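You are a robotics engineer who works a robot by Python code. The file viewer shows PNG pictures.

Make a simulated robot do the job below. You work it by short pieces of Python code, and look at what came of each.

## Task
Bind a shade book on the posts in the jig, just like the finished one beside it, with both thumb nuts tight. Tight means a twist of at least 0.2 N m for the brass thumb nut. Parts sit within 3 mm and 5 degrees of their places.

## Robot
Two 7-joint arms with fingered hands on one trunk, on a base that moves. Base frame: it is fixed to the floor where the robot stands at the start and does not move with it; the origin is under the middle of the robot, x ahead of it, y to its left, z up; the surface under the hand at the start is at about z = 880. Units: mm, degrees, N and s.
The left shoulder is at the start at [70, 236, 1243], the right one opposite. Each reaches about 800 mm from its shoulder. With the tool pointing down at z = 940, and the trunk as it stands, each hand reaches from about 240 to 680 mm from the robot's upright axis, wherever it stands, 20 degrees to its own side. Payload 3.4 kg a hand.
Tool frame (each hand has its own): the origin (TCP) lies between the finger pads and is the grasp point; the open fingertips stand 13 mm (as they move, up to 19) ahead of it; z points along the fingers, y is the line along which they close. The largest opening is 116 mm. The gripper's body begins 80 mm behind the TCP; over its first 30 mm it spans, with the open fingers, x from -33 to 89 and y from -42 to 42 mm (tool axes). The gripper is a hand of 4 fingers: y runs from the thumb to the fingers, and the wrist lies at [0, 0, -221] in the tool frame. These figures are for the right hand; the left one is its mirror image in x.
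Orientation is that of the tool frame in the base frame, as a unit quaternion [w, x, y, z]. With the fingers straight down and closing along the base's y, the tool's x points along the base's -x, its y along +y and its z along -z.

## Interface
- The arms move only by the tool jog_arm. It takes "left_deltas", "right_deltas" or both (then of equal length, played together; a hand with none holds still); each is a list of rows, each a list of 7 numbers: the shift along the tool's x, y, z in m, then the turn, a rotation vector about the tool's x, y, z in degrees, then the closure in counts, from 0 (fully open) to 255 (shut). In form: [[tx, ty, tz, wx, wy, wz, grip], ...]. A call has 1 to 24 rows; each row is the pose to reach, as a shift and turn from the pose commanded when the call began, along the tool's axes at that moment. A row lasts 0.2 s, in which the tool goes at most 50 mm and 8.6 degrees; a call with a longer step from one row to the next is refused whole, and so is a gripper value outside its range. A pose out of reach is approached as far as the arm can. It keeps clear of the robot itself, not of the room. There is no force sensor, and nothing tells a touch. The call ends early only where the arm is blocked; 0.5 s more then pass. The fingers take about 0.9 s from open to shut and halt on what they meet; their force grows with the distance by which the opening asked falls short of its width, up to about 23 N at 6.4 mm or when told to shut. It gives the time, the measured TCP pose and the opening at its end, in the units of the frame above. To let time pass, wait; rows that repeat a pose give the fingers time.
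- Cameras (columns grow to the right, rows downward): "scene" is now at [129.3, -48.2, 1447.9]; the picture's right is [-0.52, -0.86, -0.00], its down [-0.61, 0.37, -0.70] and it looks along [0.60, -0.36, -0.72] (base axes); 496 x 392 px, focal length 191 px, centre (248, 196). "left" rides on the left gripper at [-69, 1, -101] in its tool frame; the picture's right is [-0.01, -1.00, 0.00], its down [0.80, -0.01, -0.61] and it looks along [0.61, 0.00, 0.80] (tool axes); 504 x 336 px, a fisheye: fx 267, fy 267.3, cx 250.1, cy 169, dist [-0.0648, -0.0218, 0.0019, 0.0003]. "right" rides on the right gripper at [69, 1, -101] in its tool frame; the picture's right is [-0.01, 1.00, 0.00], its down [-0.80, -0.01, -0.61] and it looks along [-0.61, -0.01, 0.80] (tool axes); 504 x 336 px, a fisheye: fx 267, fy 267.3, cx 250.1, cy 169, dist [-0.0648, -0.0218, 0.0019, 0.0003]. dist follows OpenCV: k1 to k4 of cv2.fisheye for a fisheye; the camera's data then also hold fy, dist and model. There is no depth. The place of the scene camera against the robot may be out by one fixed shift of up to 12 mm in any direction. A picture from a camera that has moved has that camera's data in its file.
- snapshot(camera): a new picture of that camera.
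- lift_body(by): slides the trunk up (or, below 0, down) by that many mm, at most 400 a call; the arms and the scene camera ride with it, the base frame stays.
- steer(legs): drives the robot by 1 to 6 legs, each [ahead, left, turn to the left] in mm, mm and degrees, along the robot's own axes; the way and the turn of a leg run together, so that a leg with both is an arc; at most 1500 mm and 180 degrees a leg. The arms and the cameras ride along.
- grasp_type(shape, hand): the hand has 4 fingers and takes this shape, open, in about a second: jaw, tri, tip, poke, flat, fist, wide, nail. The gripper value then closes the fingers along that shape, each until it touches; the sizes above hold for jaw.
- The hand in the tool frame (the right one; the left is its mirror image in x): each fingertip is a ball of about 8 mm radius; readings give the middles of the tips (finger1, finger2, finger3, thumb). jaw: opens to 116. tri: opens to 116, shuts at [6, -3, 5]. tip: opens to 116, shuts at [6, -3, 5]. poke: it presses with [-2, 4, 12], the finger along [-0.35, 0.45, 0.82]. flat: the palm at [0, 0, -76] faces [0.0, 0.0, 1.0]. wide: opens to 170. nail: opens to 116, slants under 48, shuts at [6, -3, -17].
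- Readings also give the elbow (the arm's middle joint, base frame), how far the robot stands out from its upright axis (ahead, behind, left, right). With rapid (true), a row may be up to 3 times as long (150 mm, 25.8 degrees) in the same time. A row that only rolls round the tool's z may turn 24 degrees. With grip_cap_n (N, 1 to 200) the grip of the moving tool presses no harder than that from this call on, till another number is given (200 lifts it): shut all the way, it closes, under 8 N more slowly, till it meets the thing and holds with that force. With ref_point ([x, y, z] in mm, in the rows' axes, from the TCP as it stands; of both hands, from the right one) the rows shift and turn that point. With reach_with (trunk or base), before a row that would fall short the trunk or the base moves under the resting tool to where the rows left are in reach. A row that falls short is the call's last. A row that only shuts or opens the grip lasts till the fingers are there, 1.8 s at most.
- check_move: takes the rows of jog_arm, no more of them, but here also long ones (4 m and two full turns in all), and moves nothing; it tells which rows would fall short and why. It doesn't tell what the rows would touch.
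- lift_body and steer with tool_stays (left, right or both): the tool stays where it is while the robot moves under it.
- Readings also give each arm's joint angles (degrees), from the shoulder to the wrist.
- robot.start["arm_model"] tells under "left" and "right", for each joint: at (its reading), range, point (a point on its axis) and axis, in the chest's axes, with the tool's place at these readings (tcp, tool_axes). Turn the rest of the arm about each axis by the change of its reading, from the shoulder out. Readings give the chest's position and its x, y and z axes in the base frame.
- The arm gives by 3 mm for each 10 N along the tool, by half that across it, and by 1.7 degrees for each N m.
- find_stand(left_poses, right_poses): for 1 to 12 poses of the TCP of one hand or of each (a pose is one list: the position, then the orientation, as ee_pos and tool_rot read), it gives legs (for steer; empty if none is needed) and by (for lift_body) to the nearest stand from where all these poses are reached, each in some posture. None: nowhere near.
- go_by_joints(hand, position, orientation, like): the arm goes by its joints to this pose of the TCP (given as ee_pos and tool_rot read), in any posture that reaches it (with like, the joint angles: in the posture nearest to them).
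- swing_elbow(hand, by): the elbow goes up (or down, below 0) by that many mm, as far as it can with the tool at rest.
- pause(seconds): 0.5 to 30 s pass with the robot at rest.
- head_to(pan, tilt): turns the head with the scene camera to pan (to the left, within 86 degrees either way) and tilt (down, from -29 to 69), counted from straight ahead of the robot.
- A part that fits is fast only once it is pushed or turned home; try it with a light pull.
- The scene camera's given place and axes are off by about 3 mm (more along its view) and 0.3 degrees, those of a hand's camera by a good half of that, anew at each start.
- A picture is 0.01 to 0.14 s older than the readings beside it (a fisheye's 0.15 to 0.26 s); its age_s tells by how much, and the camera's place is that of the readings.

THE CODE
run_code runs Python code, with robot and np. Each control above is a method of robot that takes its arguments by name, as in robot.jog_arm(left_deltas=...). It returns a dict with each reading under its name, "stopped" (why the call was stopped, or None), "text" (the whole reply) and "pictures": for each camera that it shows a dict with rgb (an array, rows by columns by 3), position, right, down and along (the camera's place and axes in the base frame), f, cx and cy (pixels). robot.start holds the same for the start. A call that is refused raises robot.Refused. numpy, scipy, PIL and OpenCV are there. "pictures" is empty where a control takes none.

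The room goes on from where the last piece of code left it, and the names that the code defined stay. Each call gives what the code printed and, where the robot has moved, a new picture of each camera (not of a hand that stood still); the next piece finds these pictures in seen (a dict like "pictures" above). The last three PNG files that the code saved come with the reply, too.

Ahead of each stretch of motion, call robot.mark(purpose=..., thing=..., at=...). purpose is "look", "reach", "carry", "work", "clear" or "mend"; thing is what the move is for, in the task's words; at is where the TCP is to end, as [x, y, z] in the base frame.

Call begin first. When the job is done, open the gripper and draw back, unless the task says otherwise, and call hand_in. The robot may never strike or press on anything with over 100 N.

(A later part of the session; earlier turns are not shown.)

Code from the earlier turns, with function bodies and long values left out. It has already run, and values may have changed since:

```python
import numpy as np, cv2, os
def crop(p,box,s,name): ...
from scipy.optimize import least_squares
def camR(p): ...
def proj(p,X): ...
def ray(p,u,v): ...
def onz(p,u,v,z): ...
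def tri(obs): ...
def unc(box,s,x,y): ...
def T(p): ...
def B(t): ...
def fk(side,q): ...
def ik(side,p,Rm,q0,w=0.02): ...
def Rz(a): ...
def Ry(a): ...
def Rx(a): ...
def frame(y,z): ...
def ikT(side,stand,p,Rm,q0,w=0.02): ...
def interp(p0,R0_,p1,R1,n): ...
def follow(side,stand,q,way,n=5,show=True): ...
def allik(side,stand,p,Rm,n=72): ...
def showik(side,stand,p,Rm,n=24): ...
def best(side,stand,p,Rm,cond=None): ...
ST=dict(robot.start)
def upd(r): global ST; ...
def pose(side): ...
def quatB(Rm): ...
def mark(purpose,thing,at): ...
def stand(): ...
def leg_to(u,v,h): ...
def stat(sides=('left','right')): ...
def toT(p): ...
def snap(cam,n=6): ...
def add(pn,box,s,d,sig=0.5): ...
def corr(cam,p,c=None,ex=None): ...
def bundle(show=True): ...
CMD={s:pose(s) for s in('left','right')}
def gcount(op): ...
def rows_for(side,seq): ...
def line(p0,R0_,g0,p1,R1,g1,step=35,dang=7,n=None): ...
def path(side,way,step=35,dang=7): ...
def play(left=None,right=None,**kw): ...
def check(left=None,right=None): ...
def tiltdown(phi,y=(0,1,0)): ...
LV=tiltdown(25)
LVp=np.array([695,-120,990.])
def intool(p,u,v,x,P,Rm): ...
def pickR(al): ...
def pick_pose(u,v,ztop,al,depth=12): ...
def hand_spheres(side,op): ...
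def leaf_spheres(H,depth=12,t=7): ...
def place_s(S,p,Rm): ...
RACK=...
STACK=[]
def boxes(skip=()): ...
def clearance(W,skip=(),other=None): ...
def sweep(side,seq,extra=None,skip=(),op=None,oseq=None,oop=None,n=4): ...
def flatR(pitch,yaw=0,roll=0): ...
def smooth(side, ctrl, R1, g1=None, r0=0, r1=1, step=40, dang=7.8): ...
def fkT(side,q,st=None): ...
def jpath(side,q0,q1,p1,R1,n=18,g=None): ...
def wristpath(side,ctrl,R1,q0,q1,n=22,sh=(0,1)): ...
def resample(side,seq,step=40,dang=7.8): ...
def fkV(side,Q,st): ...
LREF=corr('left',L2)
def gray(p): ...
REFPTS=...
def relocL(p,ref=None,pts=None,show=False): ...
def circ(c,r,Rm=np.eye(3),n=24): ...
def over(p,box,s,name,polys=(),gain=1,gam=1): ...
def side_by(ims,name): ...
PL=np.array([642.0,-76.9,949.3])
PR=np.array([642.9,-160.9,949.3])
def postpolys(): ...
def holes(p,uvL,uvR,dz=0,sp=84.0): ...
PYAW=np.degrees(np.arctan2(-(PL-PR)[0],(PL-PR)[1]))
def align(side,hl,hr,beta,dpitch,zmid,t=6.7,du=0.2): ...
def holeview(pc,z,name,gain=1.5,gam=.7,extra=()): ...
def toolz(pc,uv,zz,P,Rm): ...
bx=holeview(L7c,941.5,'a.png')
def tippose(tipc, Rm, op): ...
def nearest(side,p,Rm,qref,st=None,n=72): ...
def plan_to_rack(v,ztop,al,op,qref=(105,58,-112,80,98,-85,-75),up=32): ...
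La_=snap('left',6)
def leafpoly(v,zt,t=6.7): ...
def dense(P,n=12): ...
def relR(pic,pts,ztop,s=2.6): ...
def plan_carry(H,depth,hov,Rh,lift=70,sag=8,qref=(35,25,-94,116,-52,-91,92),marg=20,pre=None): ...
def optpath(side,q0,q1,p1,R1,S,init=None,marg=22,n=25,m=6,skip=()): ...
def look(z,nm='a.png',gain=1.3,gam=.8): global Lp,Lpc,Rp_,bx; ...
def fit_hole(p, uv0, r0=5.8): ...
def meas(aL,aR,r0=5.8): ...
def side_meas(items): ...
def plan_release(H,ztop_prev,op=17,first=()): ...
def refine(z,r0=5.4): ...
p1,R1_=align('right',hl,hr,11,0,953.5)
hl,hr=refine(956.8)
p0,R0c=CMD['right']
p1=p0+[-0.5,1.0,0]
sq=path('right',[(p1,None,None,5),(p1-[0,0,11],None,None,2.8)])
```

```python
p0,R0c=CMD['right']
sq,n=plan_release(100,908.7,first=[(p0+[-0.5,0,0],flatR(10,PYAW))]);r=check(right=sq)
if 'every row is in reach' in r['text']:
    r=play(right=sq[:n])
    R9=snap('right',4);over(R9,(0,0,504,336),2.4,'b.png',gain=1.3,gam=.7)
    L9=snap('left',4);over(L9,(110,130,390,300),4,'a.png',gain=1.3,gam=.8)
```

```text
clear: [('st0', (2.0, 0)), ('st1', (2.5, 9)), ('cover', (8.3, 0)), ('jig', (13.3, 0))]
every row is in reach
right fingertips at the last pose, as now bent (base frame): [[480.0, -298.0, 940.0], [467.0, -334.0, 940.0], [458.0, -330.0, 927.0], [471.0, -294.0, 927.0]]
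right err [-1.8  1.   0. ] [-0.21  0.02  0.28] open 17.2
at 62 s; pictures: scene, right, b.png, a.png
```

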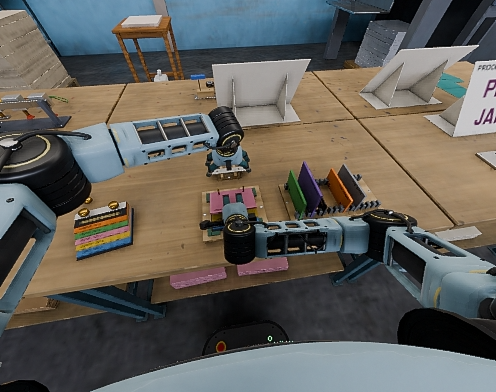

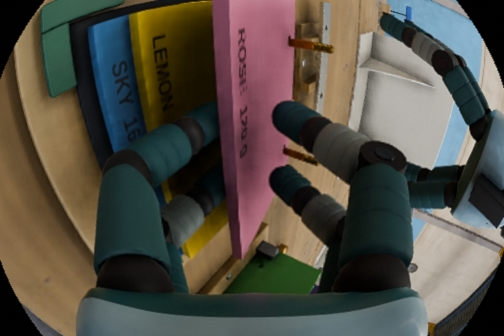

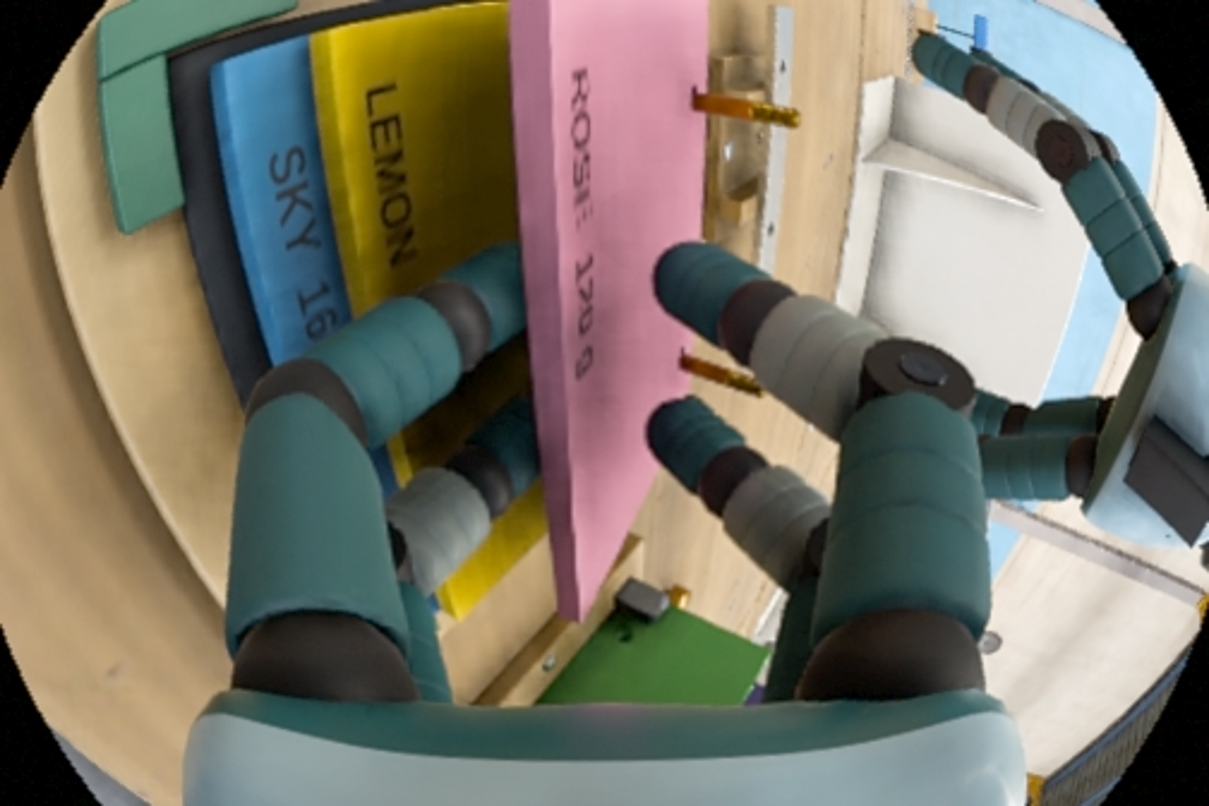

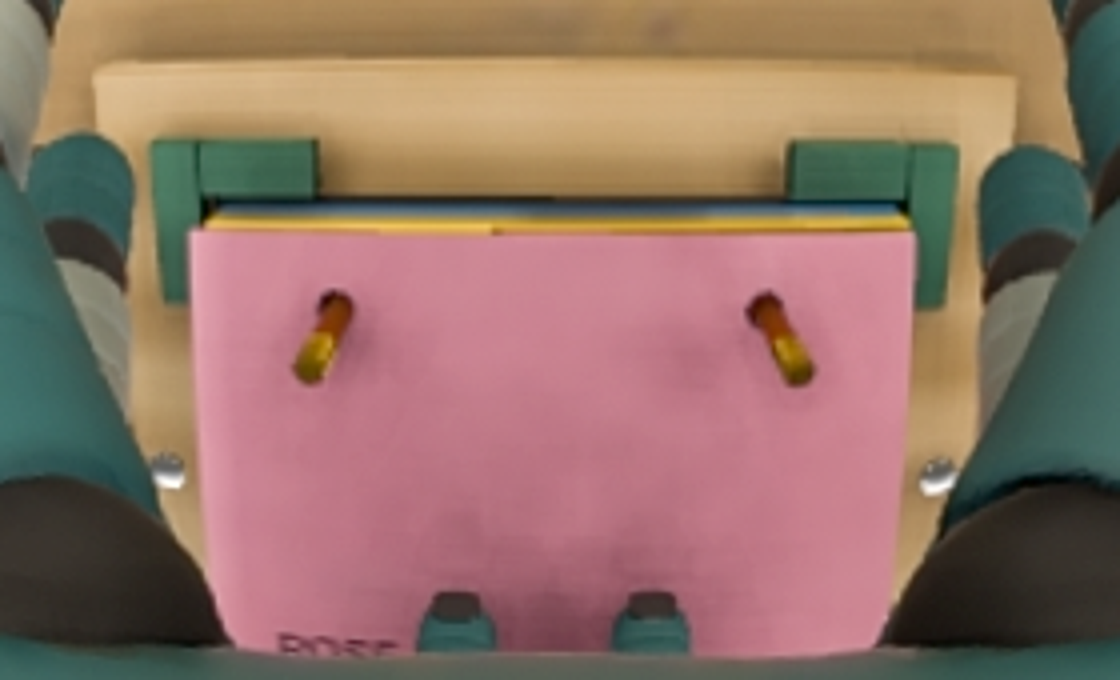

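```python
mark('clear','pink leaf',sq[-1][0])
r=play(right=sq[n:]);STACK.append((100,6.7,915.4))
R9=snap('right',4);over(R9,(0,0,504,336),2.4,'b.png',gain=1.3,gam=.7)
O=place_s(hand_spheres('left',116),*CMD['left'])
for al in (15,20,25,30,35):
    row=[]
    for op,lift in((18,0),(4,0),(4,12),(4,24),(4,36)):
        p_,R_=pick_pose(596,-329.5,975.5+lift,al,11);c=clearance(place_s(hand_spheres('right',op),p_,R_),('green',),O);row.append((round(c['purple'],1),round(c['other'])))
    print(al,row)
for al in (10,15,20,25):
    row=[]
    for op,lift in((18,0),(4,0),(4,12),(4,24)):
        p_,R_=pick_pose(596,-482,961+lift,al,10);c=clearance(place_s(hand_spheres('right',op),p_,R_),('orange',),O);row.append((round(c['gray'],1),round(c['purple'])))
    print('orange',al,row)
for al in (-20,-25,-30,-35):
    row=[]
    for op,lift in((16,0),(4,0),(4,12),(4,24),(4,48)):
        p_,R_=pick_pose(596,-405.5,944+lift,al,10);c=clearance(place_s(hand_spheres('right',op),p_,R_),('title','orange'),O);row.append((round(c['purple'],1),round(c['gray']),round(c['slots'])))
    print('title',al,row)
```

```text
right err [0.8 0.9 0. ] [ 0.04 -0.15 -0.16] open 17.2
15 [(np.float64(-4.0), 41), (np.float64(-2.4), 41), (np.float64(3.6), 41), (np.float64(8.2), 42), (np.float64(13.3), 44)]
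20 [(np.float64(0.3), 23), (np.float64(2.3), 23), (np.float64(6.9), 22), (np.float64(11.0), 23), (np.float64(14.9), 24)]
25 [(np.float64(4.9), 6), (np.float64(7.1), 6), (np.float64(10.4), 4), (np.float64(13.5), 4), (np.float64(16.1), 5)]
30 [(np.float64(8.9), -9), (np.float64(11.7), -9), (np.float64(13.9), -12), (np.float64(15.4), -13), (np.float64(17.4), -13)]
35 [(np.float64(12.5), -20), (np.float64(15.8), -20), (np.float64(16.6), -25), (np.float64(17.4), -28), (np.float64(18.3), -30)]
orange 10 [(np.float64(0.9), 50), (np.float64(4.1), 54), (np.float64(10.2), 54), (np.float64(15.9), 54)]
orange 15 [(np.float64(3.7), 47), (np.float64(7.6), 51), (np.float64(12.4), 52), (np.float64(17.1), 52)]
orange 20 [(np.float64(6.7), 42), (np.float64(10.8), 42), (np.float64(14.4), 48), (np.float64(18.4), 49)]
orange 25 [(np.float64(9.7), 34), (np.float64(13.4), 34), (np.float64(16.4), 40), (np.float64(19.3), 46)]
title -20 [(np.float64(-3.3), 47, 31), (np.float64(-0.5), 51, 32), (np.float64(-0.5), 51, 38), (np.float64(-0.4), 51, 46), (np.float64(9.1), 58, 66)]
title -25 [(np.float64(1.4), 43, 31), (np.float64(4.0), 43, 32), (np.float64(4.0), 48, 38), (np.float64(4.3), 49, 46), (np.float64(11.7), 54, 65)]
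title -30 [(np.float64(6.3), 34, 31), (np.float64(8.6), 34, 32), (np.float64(8.6), 42, 37), (np.float64(9.2), 46, 45), (np.float64(14.4), 51, 64)]
title -35 [(np.float64(11.3), 26, 30), (np.float64(13.3), 26, 31), (np.float64(13.3), 33, 37), (np.float64(14.2), 42, 45), (np.float64(17.2), 49, 64)]
at 64 s; pictures: scene, right, b.png
```

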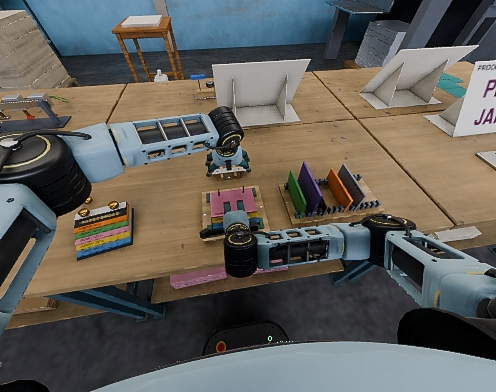

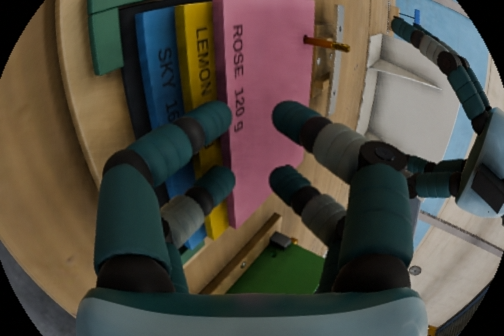

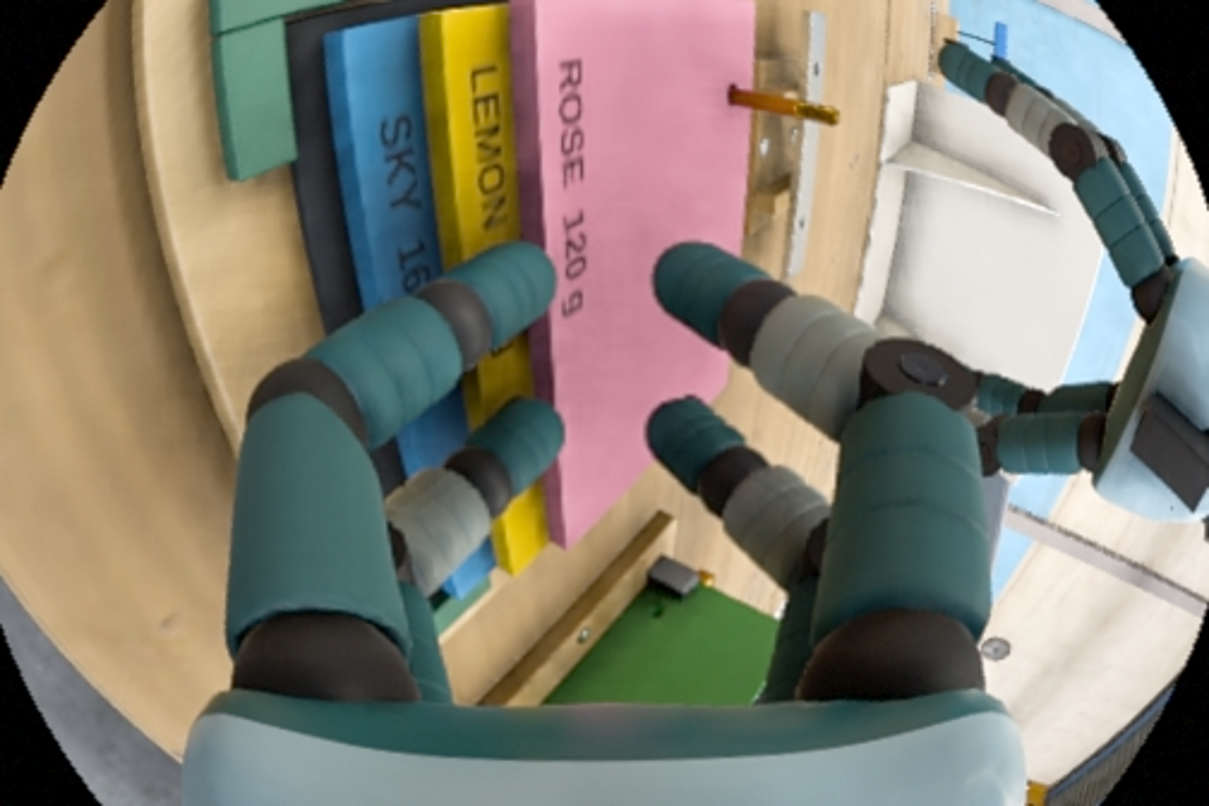

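```python
LOUT=LVp+[0,45,10]
keepL=CMD['left'];CMD['left']=(LOUT,LV)
sq,pp,Rp=plan_to_rack(-329.5,975.5,25,20,qref=(65,50,-60,100,60,-85,-40),up=34)
CMD['left']=keepL
sl=line(*CMD['left'],0,LOUT,LV,0,n=3);sl=sl+[sl[-1]]*(len(sq)-3)
sweep('right',sq,oseq=sl);r=check(left=sl,right=sq)
```

```text
[ 45.4  23.9 -87.4 118.3  -7.6 -93.5  86.5] [  76.18   32.77  -78.76   89.25   62.79 -113.4   -39.3 ]
[  84.   33.  -89.   89.   70. -108.  -37.]
[ 548. -134.  955.] [ 0.75  0.02 -0.66] [ 49.  27. -84. 123.   3. -95.  76.]
[ 557. -162.  966.] [ 0.63 -0.   -0.77] [ 54.  31. -78. 123.  21. -95.  56.]
[ 569. -193.  974.] [ 0.5  -0.04 -0.87] [ 60.  35. -75. 119.  37. -95.  36.]
[ 580. -227.  986.] [ 0.35 -0.12 -0.93] [ 66.  36. -73. 112.  50. -99.  14.]
[ 588. -261.  997.] [ 0.21 -0.21 -0.95] [  73.   35.  -76.  104.   60. -103.   -6.]
[ 598. -301. 1003.] [ 0.09 -0.31 -0.95] [  79.   35.  -82.   95.   67. -105.  -27.]
15
clear: [('st1', (7.6, 0)), ('purple', (9.9, 14)), ('st2', (10.2, 0)), ('green', (11.6, 14))]
clear: [('st1', (7.6, 0)), ('purple', (9.9, 14)), ('st2', (10.2, 0)), ('green', (11.6, 14))]
every row is in reach
left fingertips at the last pose, as now bent (base frame): [[663.0, -268.0, 1005.0], [631.0, -255.0, 989.0], [583.0, -378.0, 988.0], [615.0, -391.0, 1004.0]]
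right fingertips at the last pose, as now bent (base frame): [[423.0, -503.0, 991.0], [458.0, -517.0, 990.0], [447.0, -546.0, 1004.0], [412.0, -531.0, 1004.0]]
at 64 s; pictures: scene
```

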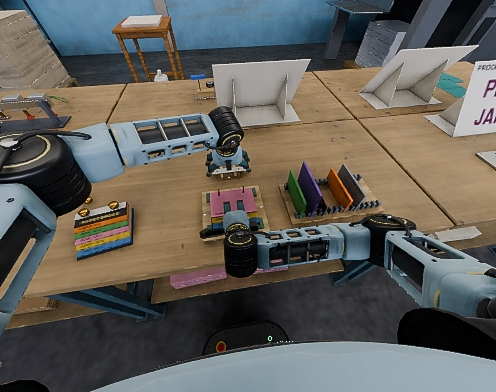

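```python
mark('reach','green leaf',pp)
r=play(left=sl,right=sq);stat()
Ra_=snap('right',4)
over(corr('right',Ra_),(0,0,504,336),2.6,'a.png',[(dense(leafpoly(*RACK[k])),'red') for k in RACK])
```

```text
left err [0.9 2.1 1. ] [ 0.22 -0.    0.19] open 115.8
right err [ 1.1 -0.4  0.4] [ 0.3   0.13 -0.1 ] open 20.0
t 67.1 stand [  94.3 -103.    -0.6 1247.1]
left [ 695.9  -72.9 1001. ] x [-0.91 -0.   -0.42] z [ 0.42  0.01 -0.91] open 115.8 q [93.5, 16.2, -102.3, 79.8, -108.6, 69.4, -20.2] elbow [ 438.  182. 1255.]
right [ 597.6 -327.8 1002.4] x [-1.  0.  0.] z [-0.   -0.42 -0.91] open 20.0 q [83.7, 34.4, -88.8, 91.4, 70.7, -108.3, -35.2] elbow [ 403. -473. 1219.]
at 67 s; pictures: scene, right, left, a.png
```

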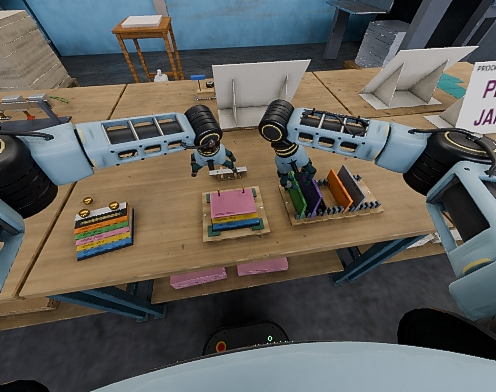

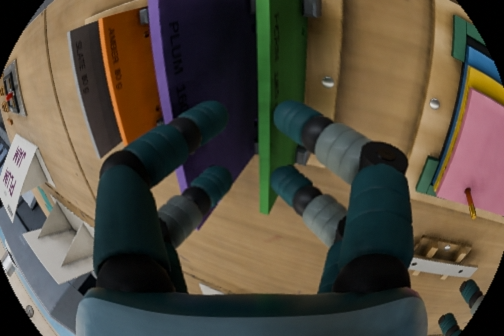

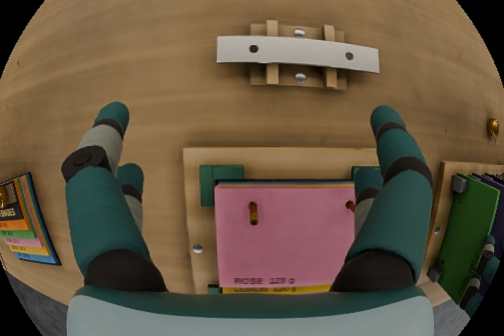

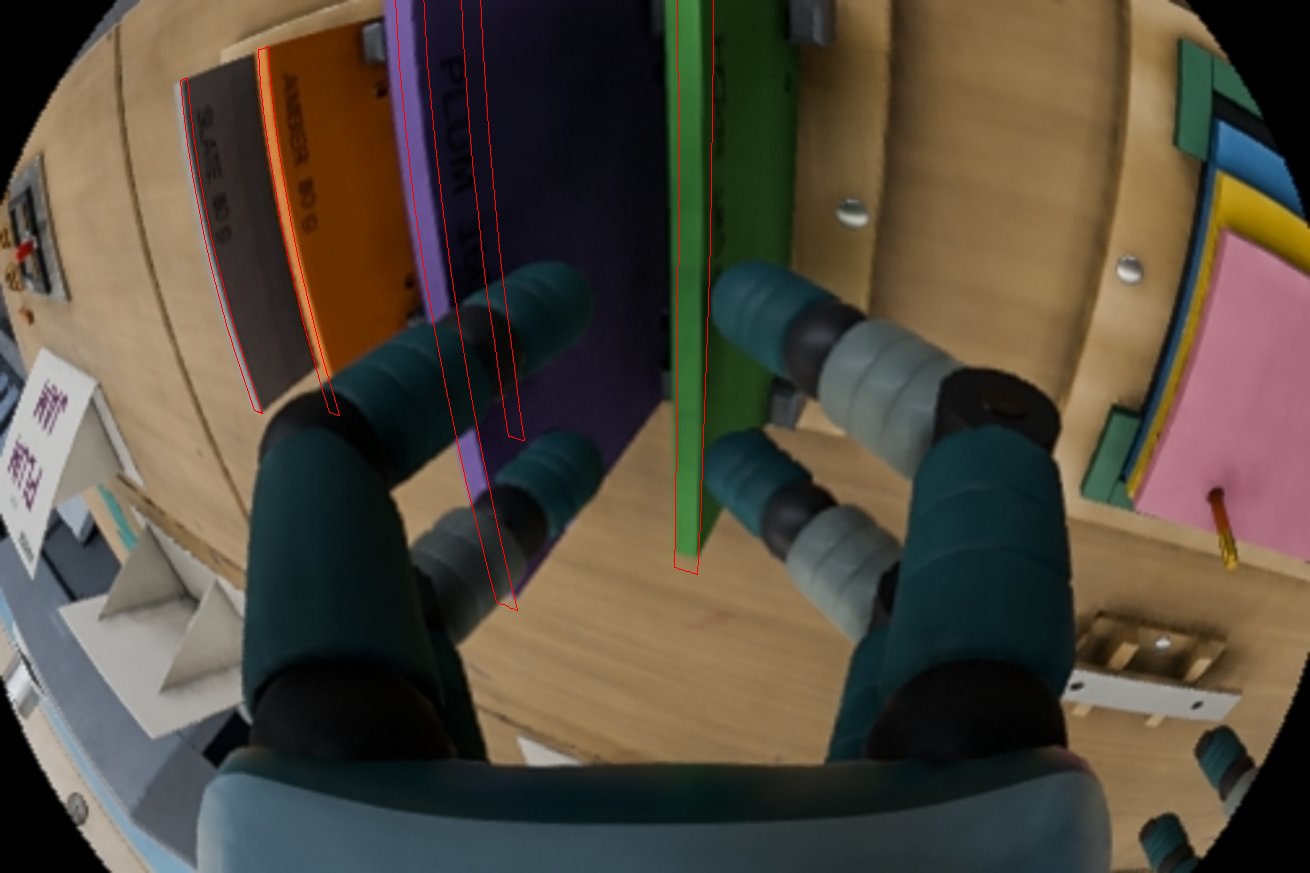

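```python
v,yw,X=relR(Ra_,[(686,5),(688,300),(687,552)],975)
relR(Ra_,[(400,5),(433,300),(475,480)],1007)
pp,Rp=pick_pose(594,v-1.0,975,25,12);Rp=Rz(yw)@Rp;print(pp)
sq=path('right',[(pp+[0,0,20],Rp),(pp,Rp,None,7)],step=17);sq.append((pp,Rp,255))
sweep('right',sq[:-1],skip=('green',))
r=play(right=sq);stat(['right']);print(ST['right_fingertips'])
Rb_=snap('right',4);crop(Rb_,(0,0,504,336),2.6,'a.png')
```

```text
[[529.0, -331.8, 974.5], [589.5, -331.0, 974.6], [661.7, -329.6, 974.8]] V -330.73 yaw 0.95
[[524.0, -369.5, 1006.7], [581.6, -369.4, 1006.8], [625.1, -367.5, 1006.9]] V -368.42 yaw 1.11
[ 594.   -329.62  967.53]
clear: [('purple', (1.7, 3)), ('slots', (45.3, 3)), ('slots2', (49.0, 3)), ('other', (49.9, 0))]
right err [ 0.3  1.7 -0.8] [0.48 0.05 0.05] open 5.8
t 69.5 stand [  94.3 -103.    -0.6 1240.3]
right [ 594.3 -328.   966.7] x [-1.   -0.02  0.  ] z [ 0.01 -0.41 -0.91] open 5.8 q [84.5, 34.6, -95.0, 91.8, 71.5, -102.4, -34.1] elbow [ 404. -475. 1215.]
[[18.2, 9.8, 2.7], [-19.1, 10.2, 3.6], [-19.2, -7.8, 4.4], [19.0, -8.3, 3.2]]
at 69 s; pictures: scene, right, a.png
```

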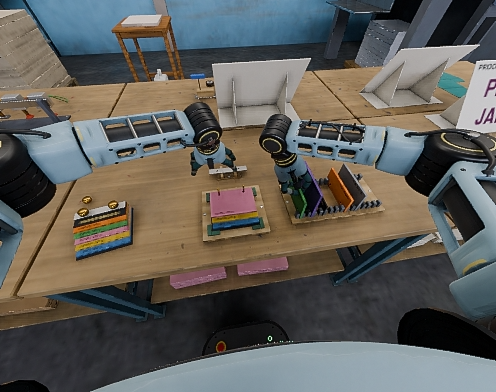

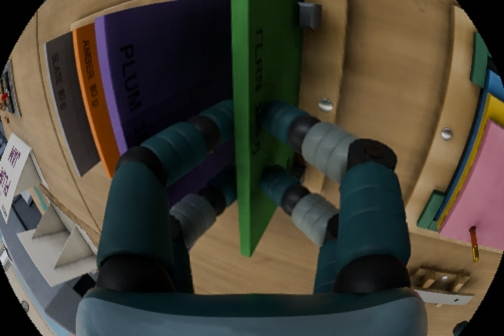

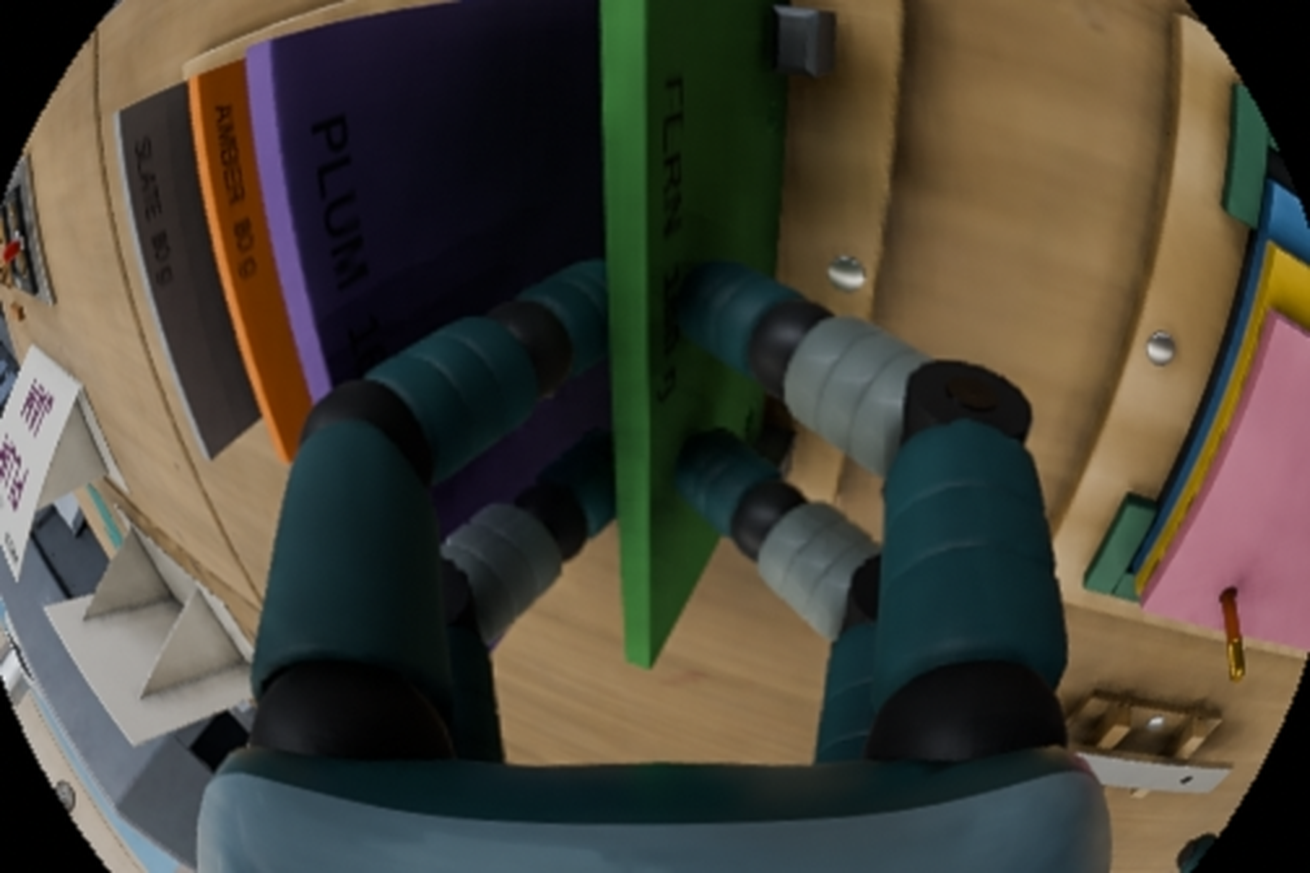

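```python
def lift_untilt(steps):
    p0,R0c=CMD['right'];M=p0+5*R0c[:,2];yw=np.degrees(np.arctan2(-R0c[1,0],-R0c[0,0]));out=[]
    for dz,al,dv in steps:
        Rm=Rz(yw)@pickR(al);out.append((M+[0,dv,dz]-5*Rm[:,2],Rm,255))
    return out
sq=lift_untilt([(6,23,0),(13,19,0),(20,14,0),(30,9,0),(44,6,1)])
RACK.pop('green');RACK['purple']=(-368,1007)
sweep('right',sq,op=4);r=check(right=sq)
mark('carry','green leaf',(578,-120,955))
if 'every row is in reach' in r['text']:
    r=play(right=sq);stat(['right'])
    keepL=CMD['left'];CMD['left']=(LVp,LV)
    hov=np.array([579,-119.8,984.]);Rh=flatR(11,PYAW)
    sq=plan_carry(84.5,12,hov,Rh,pre=path('right',[(CMD['right'][0]+[0,6,12],None,None,30)]))
    CMD['left']=keepL
```

```text
clear: [('purple', (3.8, 2)), ('slots', (49.6, 0)), ('slots2', (52.9, 0)), ('other', (56.5, 0))]
every row is in reach
right fingertips at the last pose, as now bent (base frame): [[418.0, -508.0, 1008.0], [454.0, -522.0, 1007.0], [447.0, -539.0, 1009.0], [412.0, -525.0, 1009.0]]
right err [-0.8 -0.2 -1. ] [-0.16 -0.08 -0.21] open 6.8
t 71.6 stand [  94.2 -103.    -0.6 1240.6]
right [ 593.3 -330.4 1011. ] x [-1.   -0.01 -0.  ] z [ 0.   -0.11 -0.99] open 6.8 q [85.0, 46.1, -84.8, 96.6, 82.4, -96.5, -41.1] elbow [ 372. -521. 1227.]
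[ 88.  44. -87.  94.  85. -96. -42.] [ 44.  24. -91. 113. -36. -89.  91.]
[ 593. -307. 1025.] [ 0.08 -0.06 -1.  ] [ 85.  46. -84.  99.  82. -93. -33.]
[ 589. -275. 1027.] [ 0.25  0.02 -0.97] [ 80.  49. -78. 110.  73. -88. -15.]
[ 586. -243. 1031.] [ 0.42  0.09 -0.9 ] [ 74.  49. -74. 119.  61. -83.   4.]
[ 581. -214. 1030.] [ 0.58  0.12 -0.81] [ 67.  48. -74. 127.  45. -81.  24.]
[ 574. -187. 1023.] [ 0.72  0.14 -0.68] [ 61.  45. -76. 131.  26. -82.  42.]
[ 567. -162. 1015.] [ 0.83  0.13 -0.53] [ 55.  40. -82. 132.   4. -84.  59.]
[ 567. -140. 1008.] [ 0.93  0.1  -0.36] [ 49.  33. -87. 127. -17. -87.  75.]
[ 579. -120.  984.] [ 0.98  0.01 -0.19] [ 44.  24. -91. 113. -36. -89.  91.]
1 16
clear: [('other', (15.2, 14)), ('pL', (17.2, 15)), ('pR', (17.3, 15)), ('st2', (22.5, 5))]
at 72 s; pictures: scene, right
```

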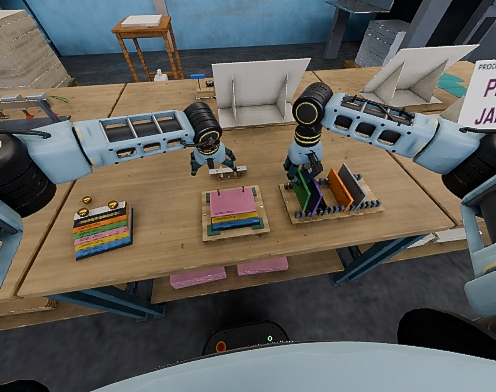

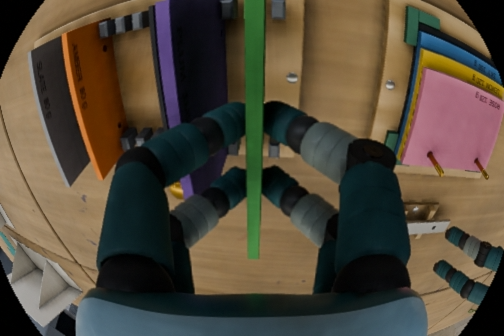

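```python
sl=[(LOUT,LV,0)]*7+line(LOUT,LV,0,LVp,LV,0,n=4);sl+=[sl[-1]]*(len(sq)-len(sl))
sweep('right',sq,leaf_spheres(84.5,12),op=4,oseq=sl);r=check(left=sl,right=sq)
if 'every row is in reach' in r['text']:
    r=play(left=sl,right=sq+[sq[-1]]);stat();look(972)
```

```text
clear: [('other', (15.2, 15)), ('purple', (16.2, 0)), ('pL', (17.2, 16)), ('pR', (17.3, 16))]
every row is in reach
left fingertips at the last pose, as now bent (base frame): [[646.0, -310.0, 995.0], [614.0, -297.0, 978.0], [566.0, -420.0, 978.0], [598.0, -433.0, 994.0]]
right fingertips at the last pose, as now bent (base frame): [[508.0, -307.0, 993.0], [494.0, -342.0, 993.0], [490.0, -341.0, 976.0], [503.0, -305.0, 977.0]]
left err [ 1.1  3.5 -1.3] [0.24 0.   0.08] open 115.8
right err [ 0.  -1.4  2.2] [ 0.   -0.15  0.06] open 5.4
t 75.7 stand [  94.2 -103.    -0.6 1241.4]
left [ 696.1 -116.5  988.7] x [-0.91  0.   -0.42] z [ 0.42  0.   -0.91] open 115.8 q [91.7, 7.5, -102.1, 71.6, -108.7, 69.5, -19.6] elbow [ 442.  136. 1246.]
right [ 579.  -121.2  986.2] x [-0.01  1.   -0.  ] z [ 0.98  0.01 -0.19] open 5.4 q [50.7, 23.3, -97.9, 114.2, -31.7, -93.4, 95.7] elbow [ 363. -425. 1074.]
reloc 14 [ 0.24  0.86  0.33 -0.06  0.21  0.08] rms px 0.62
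[(164, 225, 200, 261), (305, 225, 341, 261)]
at 76 s; pictures: scene, right, left, a.png, b.png
```

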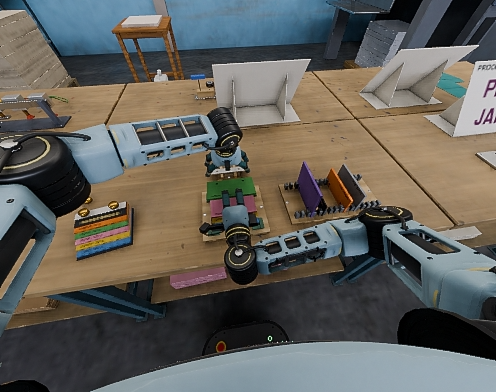

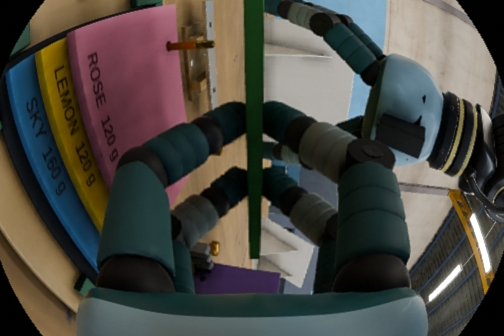

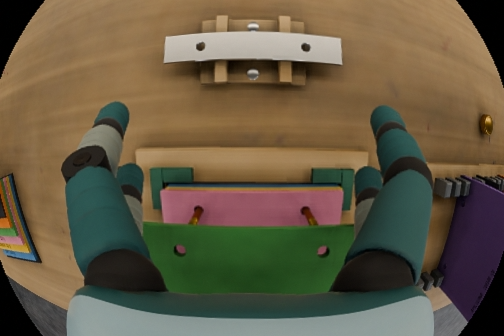

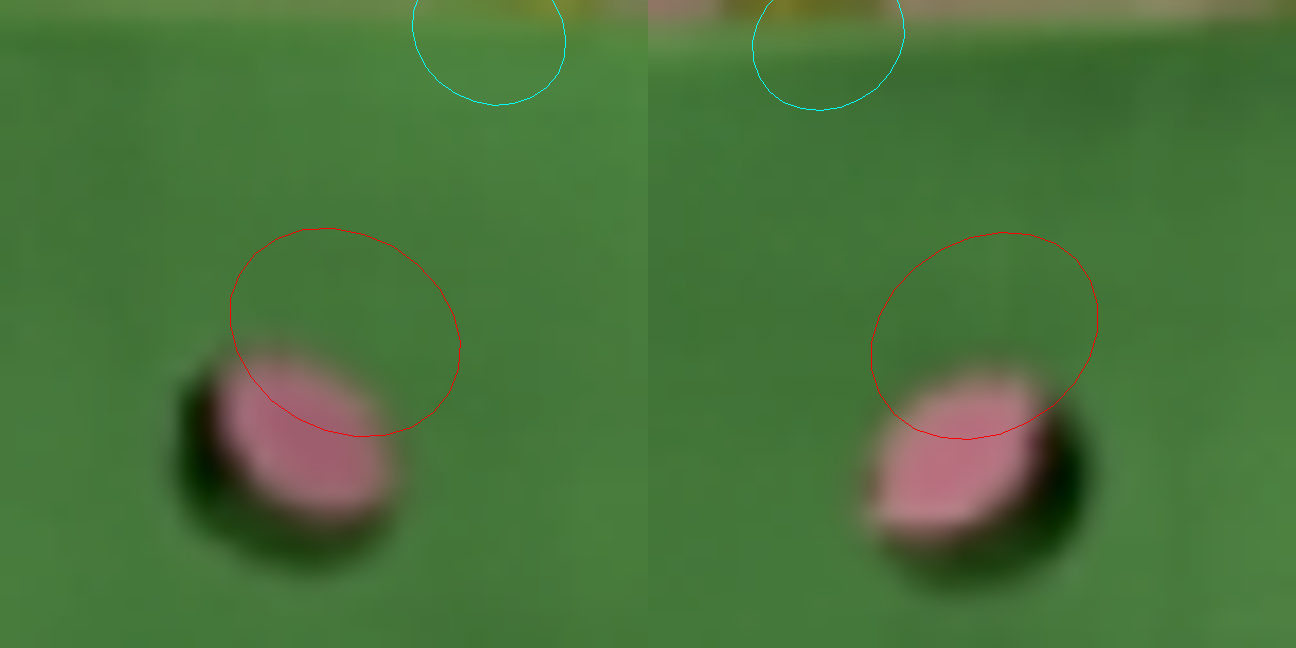

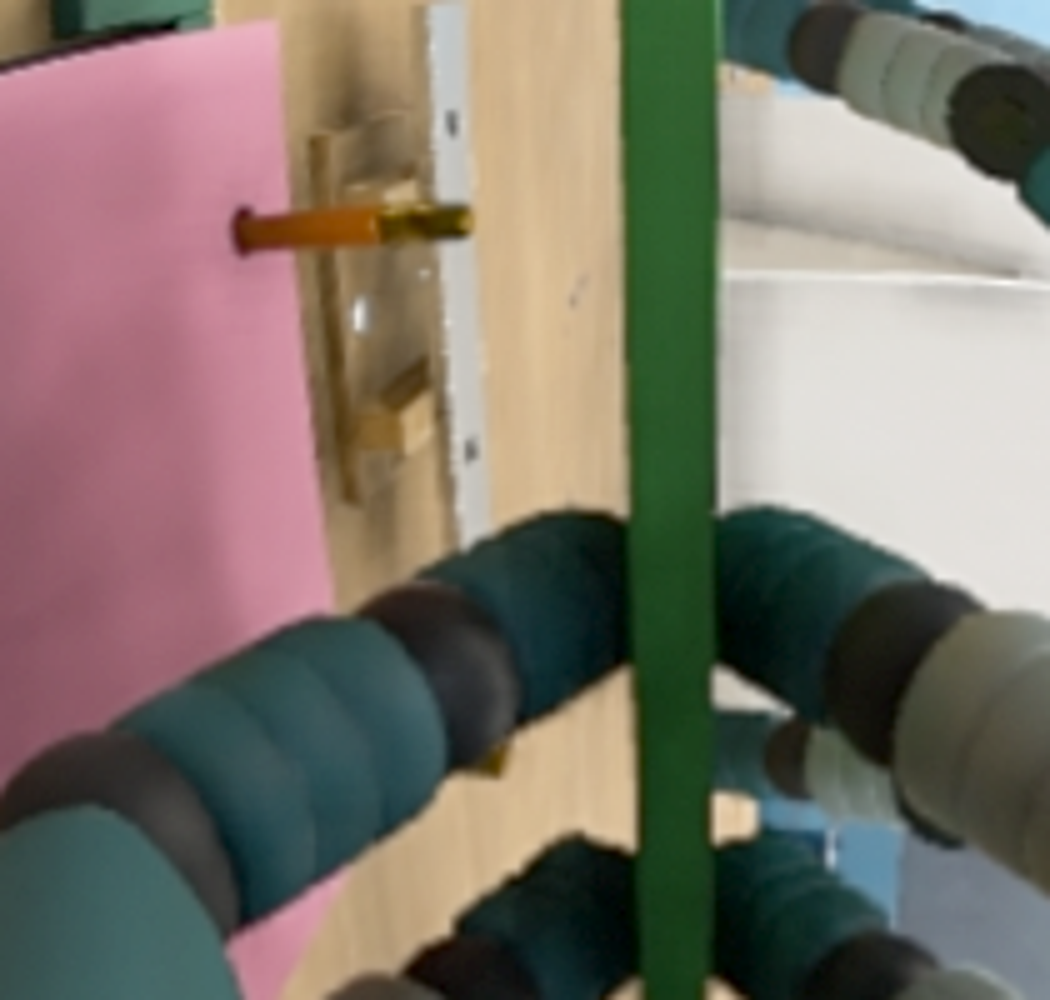

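```python
REFPTS=[x for x in REFPTS if x[0] not in[(483,122)]]+[((200,20),886),((299,20),886),((196,82),886),((299,82),886)]
Lpc=relocL(Lp,show=True)
hl,hr=meas((285,463),(980,482))
side_meas([('tip',(473,220),70),('near under',(624,200),-7),('near top',(718,200),-7),('pink top',(240,230),76)])
p1,R1_=align('right',hl,hr,11.5,2,956)
sq=path('right',[(p1,R1_)],step=6);r=play(right=sq+[sq[-1]])
hl,hr=refine(959.3)
```

```text
reloc 17 [ 0.32  0.78  0.34 -0.05  0.23  0.13] rms px 0.6
[179.36 250.25] (array([179.24, 250.37]), (11.0, 12.8)) [322.97 251.31] (array([323.06, 251.45]), (11.2, 12.3))
by eye (array([639.72, -75.94, 977.11]), array([ 640.23, -159.94,  977.11])) fit (array([639.77, -75.93, 977.35]), array([ 640.27, -159.93,  977.35]))
tip [ 38.5 -23.4  70. ]
near under [52.8 -1.9 -7. ]
near top [52.7  4.8 -7. ]
pink top [ 39.3 -57.   76. ]
hole mid [ 639.33 -117.94  973.95] off [-3.32  0.96 17.95] yaw err -0.27
right err [-0.5  1.2  1. ] [ 0.02 -0.16  0.11] open 5.4
reloc 15 [-0.58 -0.05  0.21  0.07 -0.04  0.14] rms px 0.63
[(168, 215, 204, 251), (300, 216, 336, 252)]
(array([184.64, 233.71]), (10.5, 11.9)) (array([316.41, 234.48]), (10.9, 11.8))
[641.93 -75.77 959.3 ] [ 642.8  -159.77  959.3 ]
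at 77 s; pictures: scene, right, a.png, b.png
```

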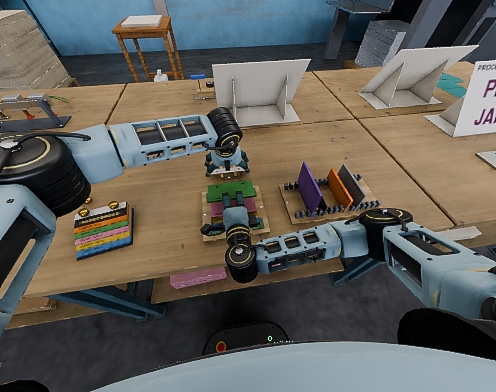

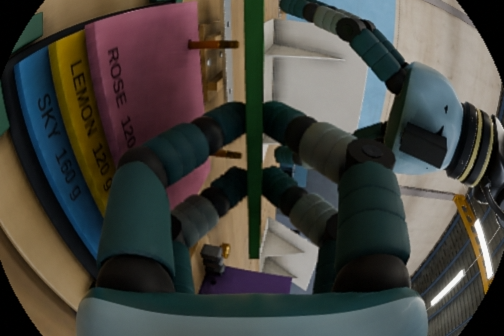

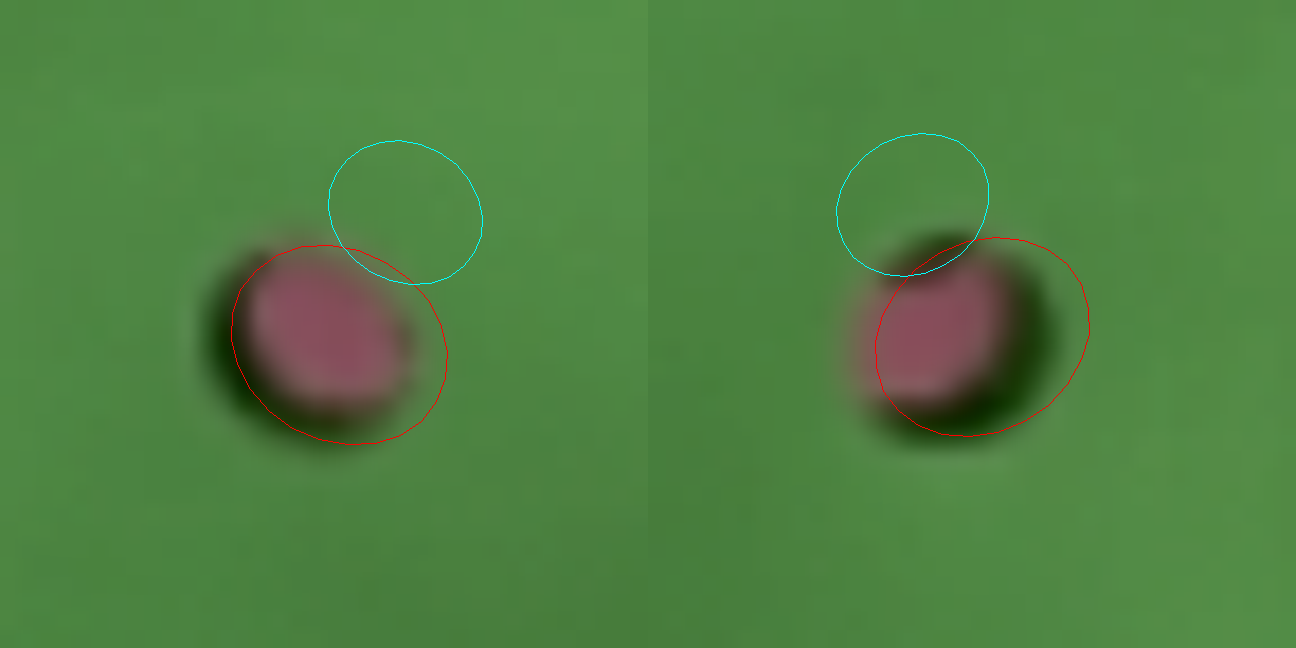

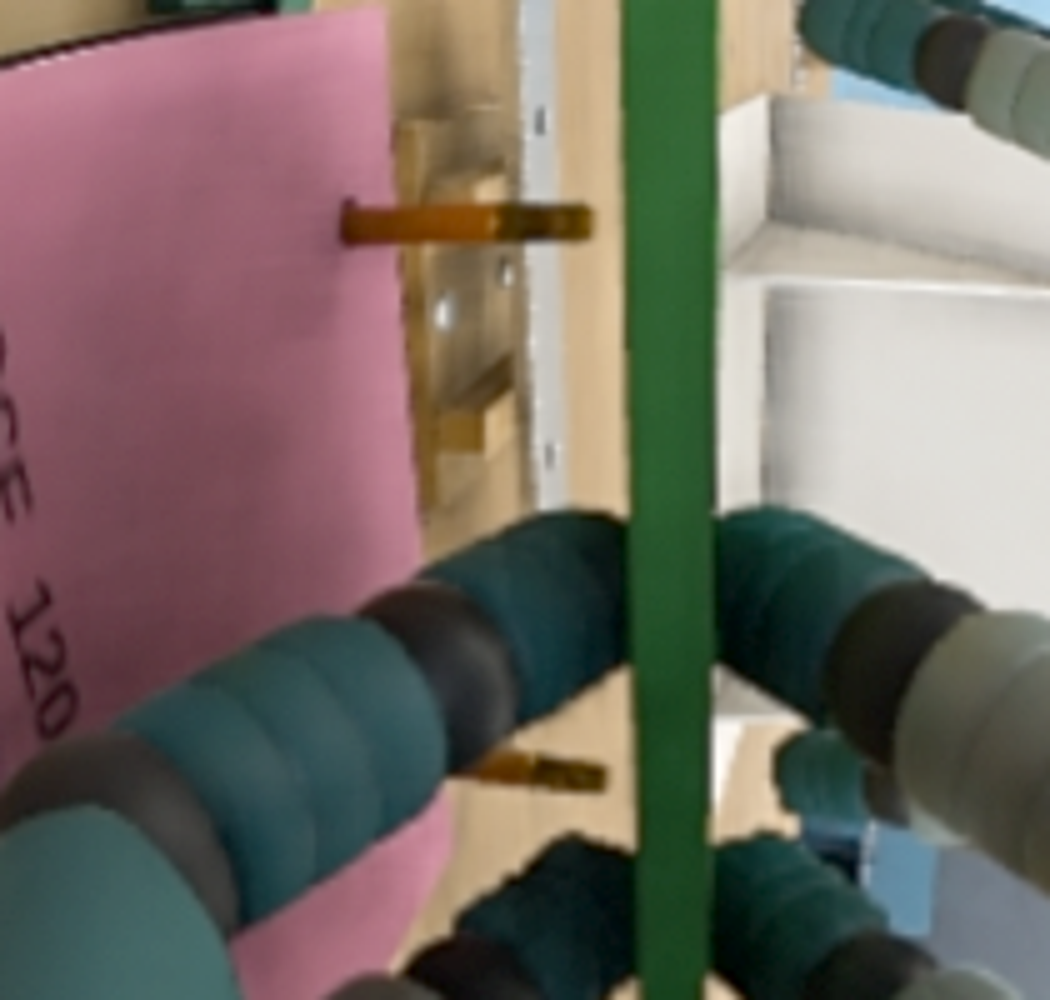

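```python
def relocL(p,ref=None,pts=None,show=False):
    ref=ref or LREF;pts=pts or REFPTS
    uv=np.array([a for a,z in pts],float);X=np.array([onz(ref,*a,z) for a,z in pts])
    c0=corr('left',p);g=proj(c0,X)
    def hp(q):
        a=np.log(gray(q).astype(np.float32)+12);return cv2.GaussianBlur(a,(0,0),0.7)-cv2.GaussianBlur(a,(0,0),3)
    a=hp(ref);b=hp(p);n=[];sc=[]
    for (u,v),(gu,gv) in zip(uv,g):
        t=cv2.resize(cv2.getRectSubPix(a,(13,13),(float(u),float(v))),None,fx=8,fy=8,interpolation=cv2.INTER_CUBIC)
        w=cv2.resize(cv2.getRectSubPix(b,(23,23),(float(gu),float(gv))),None,fx=8,fy=8,interpolation=cv2.INTER_CUBIC)
        m=cv2.matchTemplate(w,t,cv2.TM_CCOEFF_NORMED);j,i=np.unravel_index(m.argmax(),m.shape);n.append([gu+(i-40)/8,gv+(j-40)/8]);sc.append(m.max())
    n=np.array(n);k=np.array(sc)>0.75
    f=lambda x:np.r_[((proj(corr('left',p,None,x),X[k])-n[k])/0.15).ravel(),x/np.array([2,2,2,.25,.25,.25])]
    r=least_squares(f,np.zeros(6),loss='soft_l1')
    if show: print('reloc',k.sum(),r.x.round(2),'rms px',(0.15*np.sqrt(np.mean(r.fun[:-6]**2))).round(2))
    if show==2: print(np.c_[uv[k],r.fun[:-6].reshape(-1,2)*.15,np.array(sc)[k]])
    return corr('left',p,None,r.x)
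old=Lpc;Lpc=relocL(Lp,show=2);print(proj(old,[PL,PR]),proj(Lpc,[PL,PR]))
hl,hr=holes(Lpc,(184.64,233.71),(316.41,234.48));print(hl,hr)
over(Lpc,(130,130,380,260),5,'a.png',[(circ([*P[:2],z],r),c) for P in(PL,PR) for z,r,c in((915.4,4,'red'),(930,2.7,'cyan'))],gain=1.3,gam=.8)
for nm,pic in(('blue',La_),('L9',L9)):
    c=relocL(pic,show=True);side_by([over(c,(175,188,215,236),16,None,postpolys(),gain=1.3,gam=.7),over(c,(284,188,324,236),16,None,postpolys(),gain=1.3,gam=.7)],nm+'.png')
```

```text
reloc 17 [-0.6   0.24  0.12 -0.01 -0.07  0.16] rms px 0.58
[[195.43  46.    -0.    -0.12   0.98]
 [299.71  46.29   0.     0.46   0.98]
 [161.    37.    -0.08  -0.45   0.99]
 [335.    37.     0.09  -0.02   0.99]
 [160.    62.    -0.04   0.     0.98]
 [336.    62.     0.16   0.3    0.99]
 [247.    72.    -0.02   0.29   0.98]
 [247.    26.    -0.01   0.25   0.98]
 [133.   147.    -0.27   0.19   0.98]
 [363.   150.     0.82  -0.18   0.76]
 [146.   166.     1.93  -1.29   0.79]
 [187.   166.    -0.04  -0.19   0.93]
 [306.   167.    -0.04  -0.37   0.91]
 [200.    20.     0.05   0.75   0.98]
 [299.    20.     0.05  -0.19   0.97]
 [196.    82.    -0.27   1.88   0.95]
 [299.    82.    -0.1   -0.06   0.91]]
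[[190.01 226.34]
 [314.23 226.91]] [[190.04 226.53]
 [314.32 227.06]]
[642.01 -75.72 959.16] [ 642.85 -159.71  959.16]
reloc 18 [-0.15  0.26 -0.48  0.06  0.04  0.02] rms px 0.27
reloc 18 [-1.12  0.08  0.37 -0.07 -0.08  0.12] rms px 0.33
at 77 s; pictures: a.png, blue.png, L9.png
```

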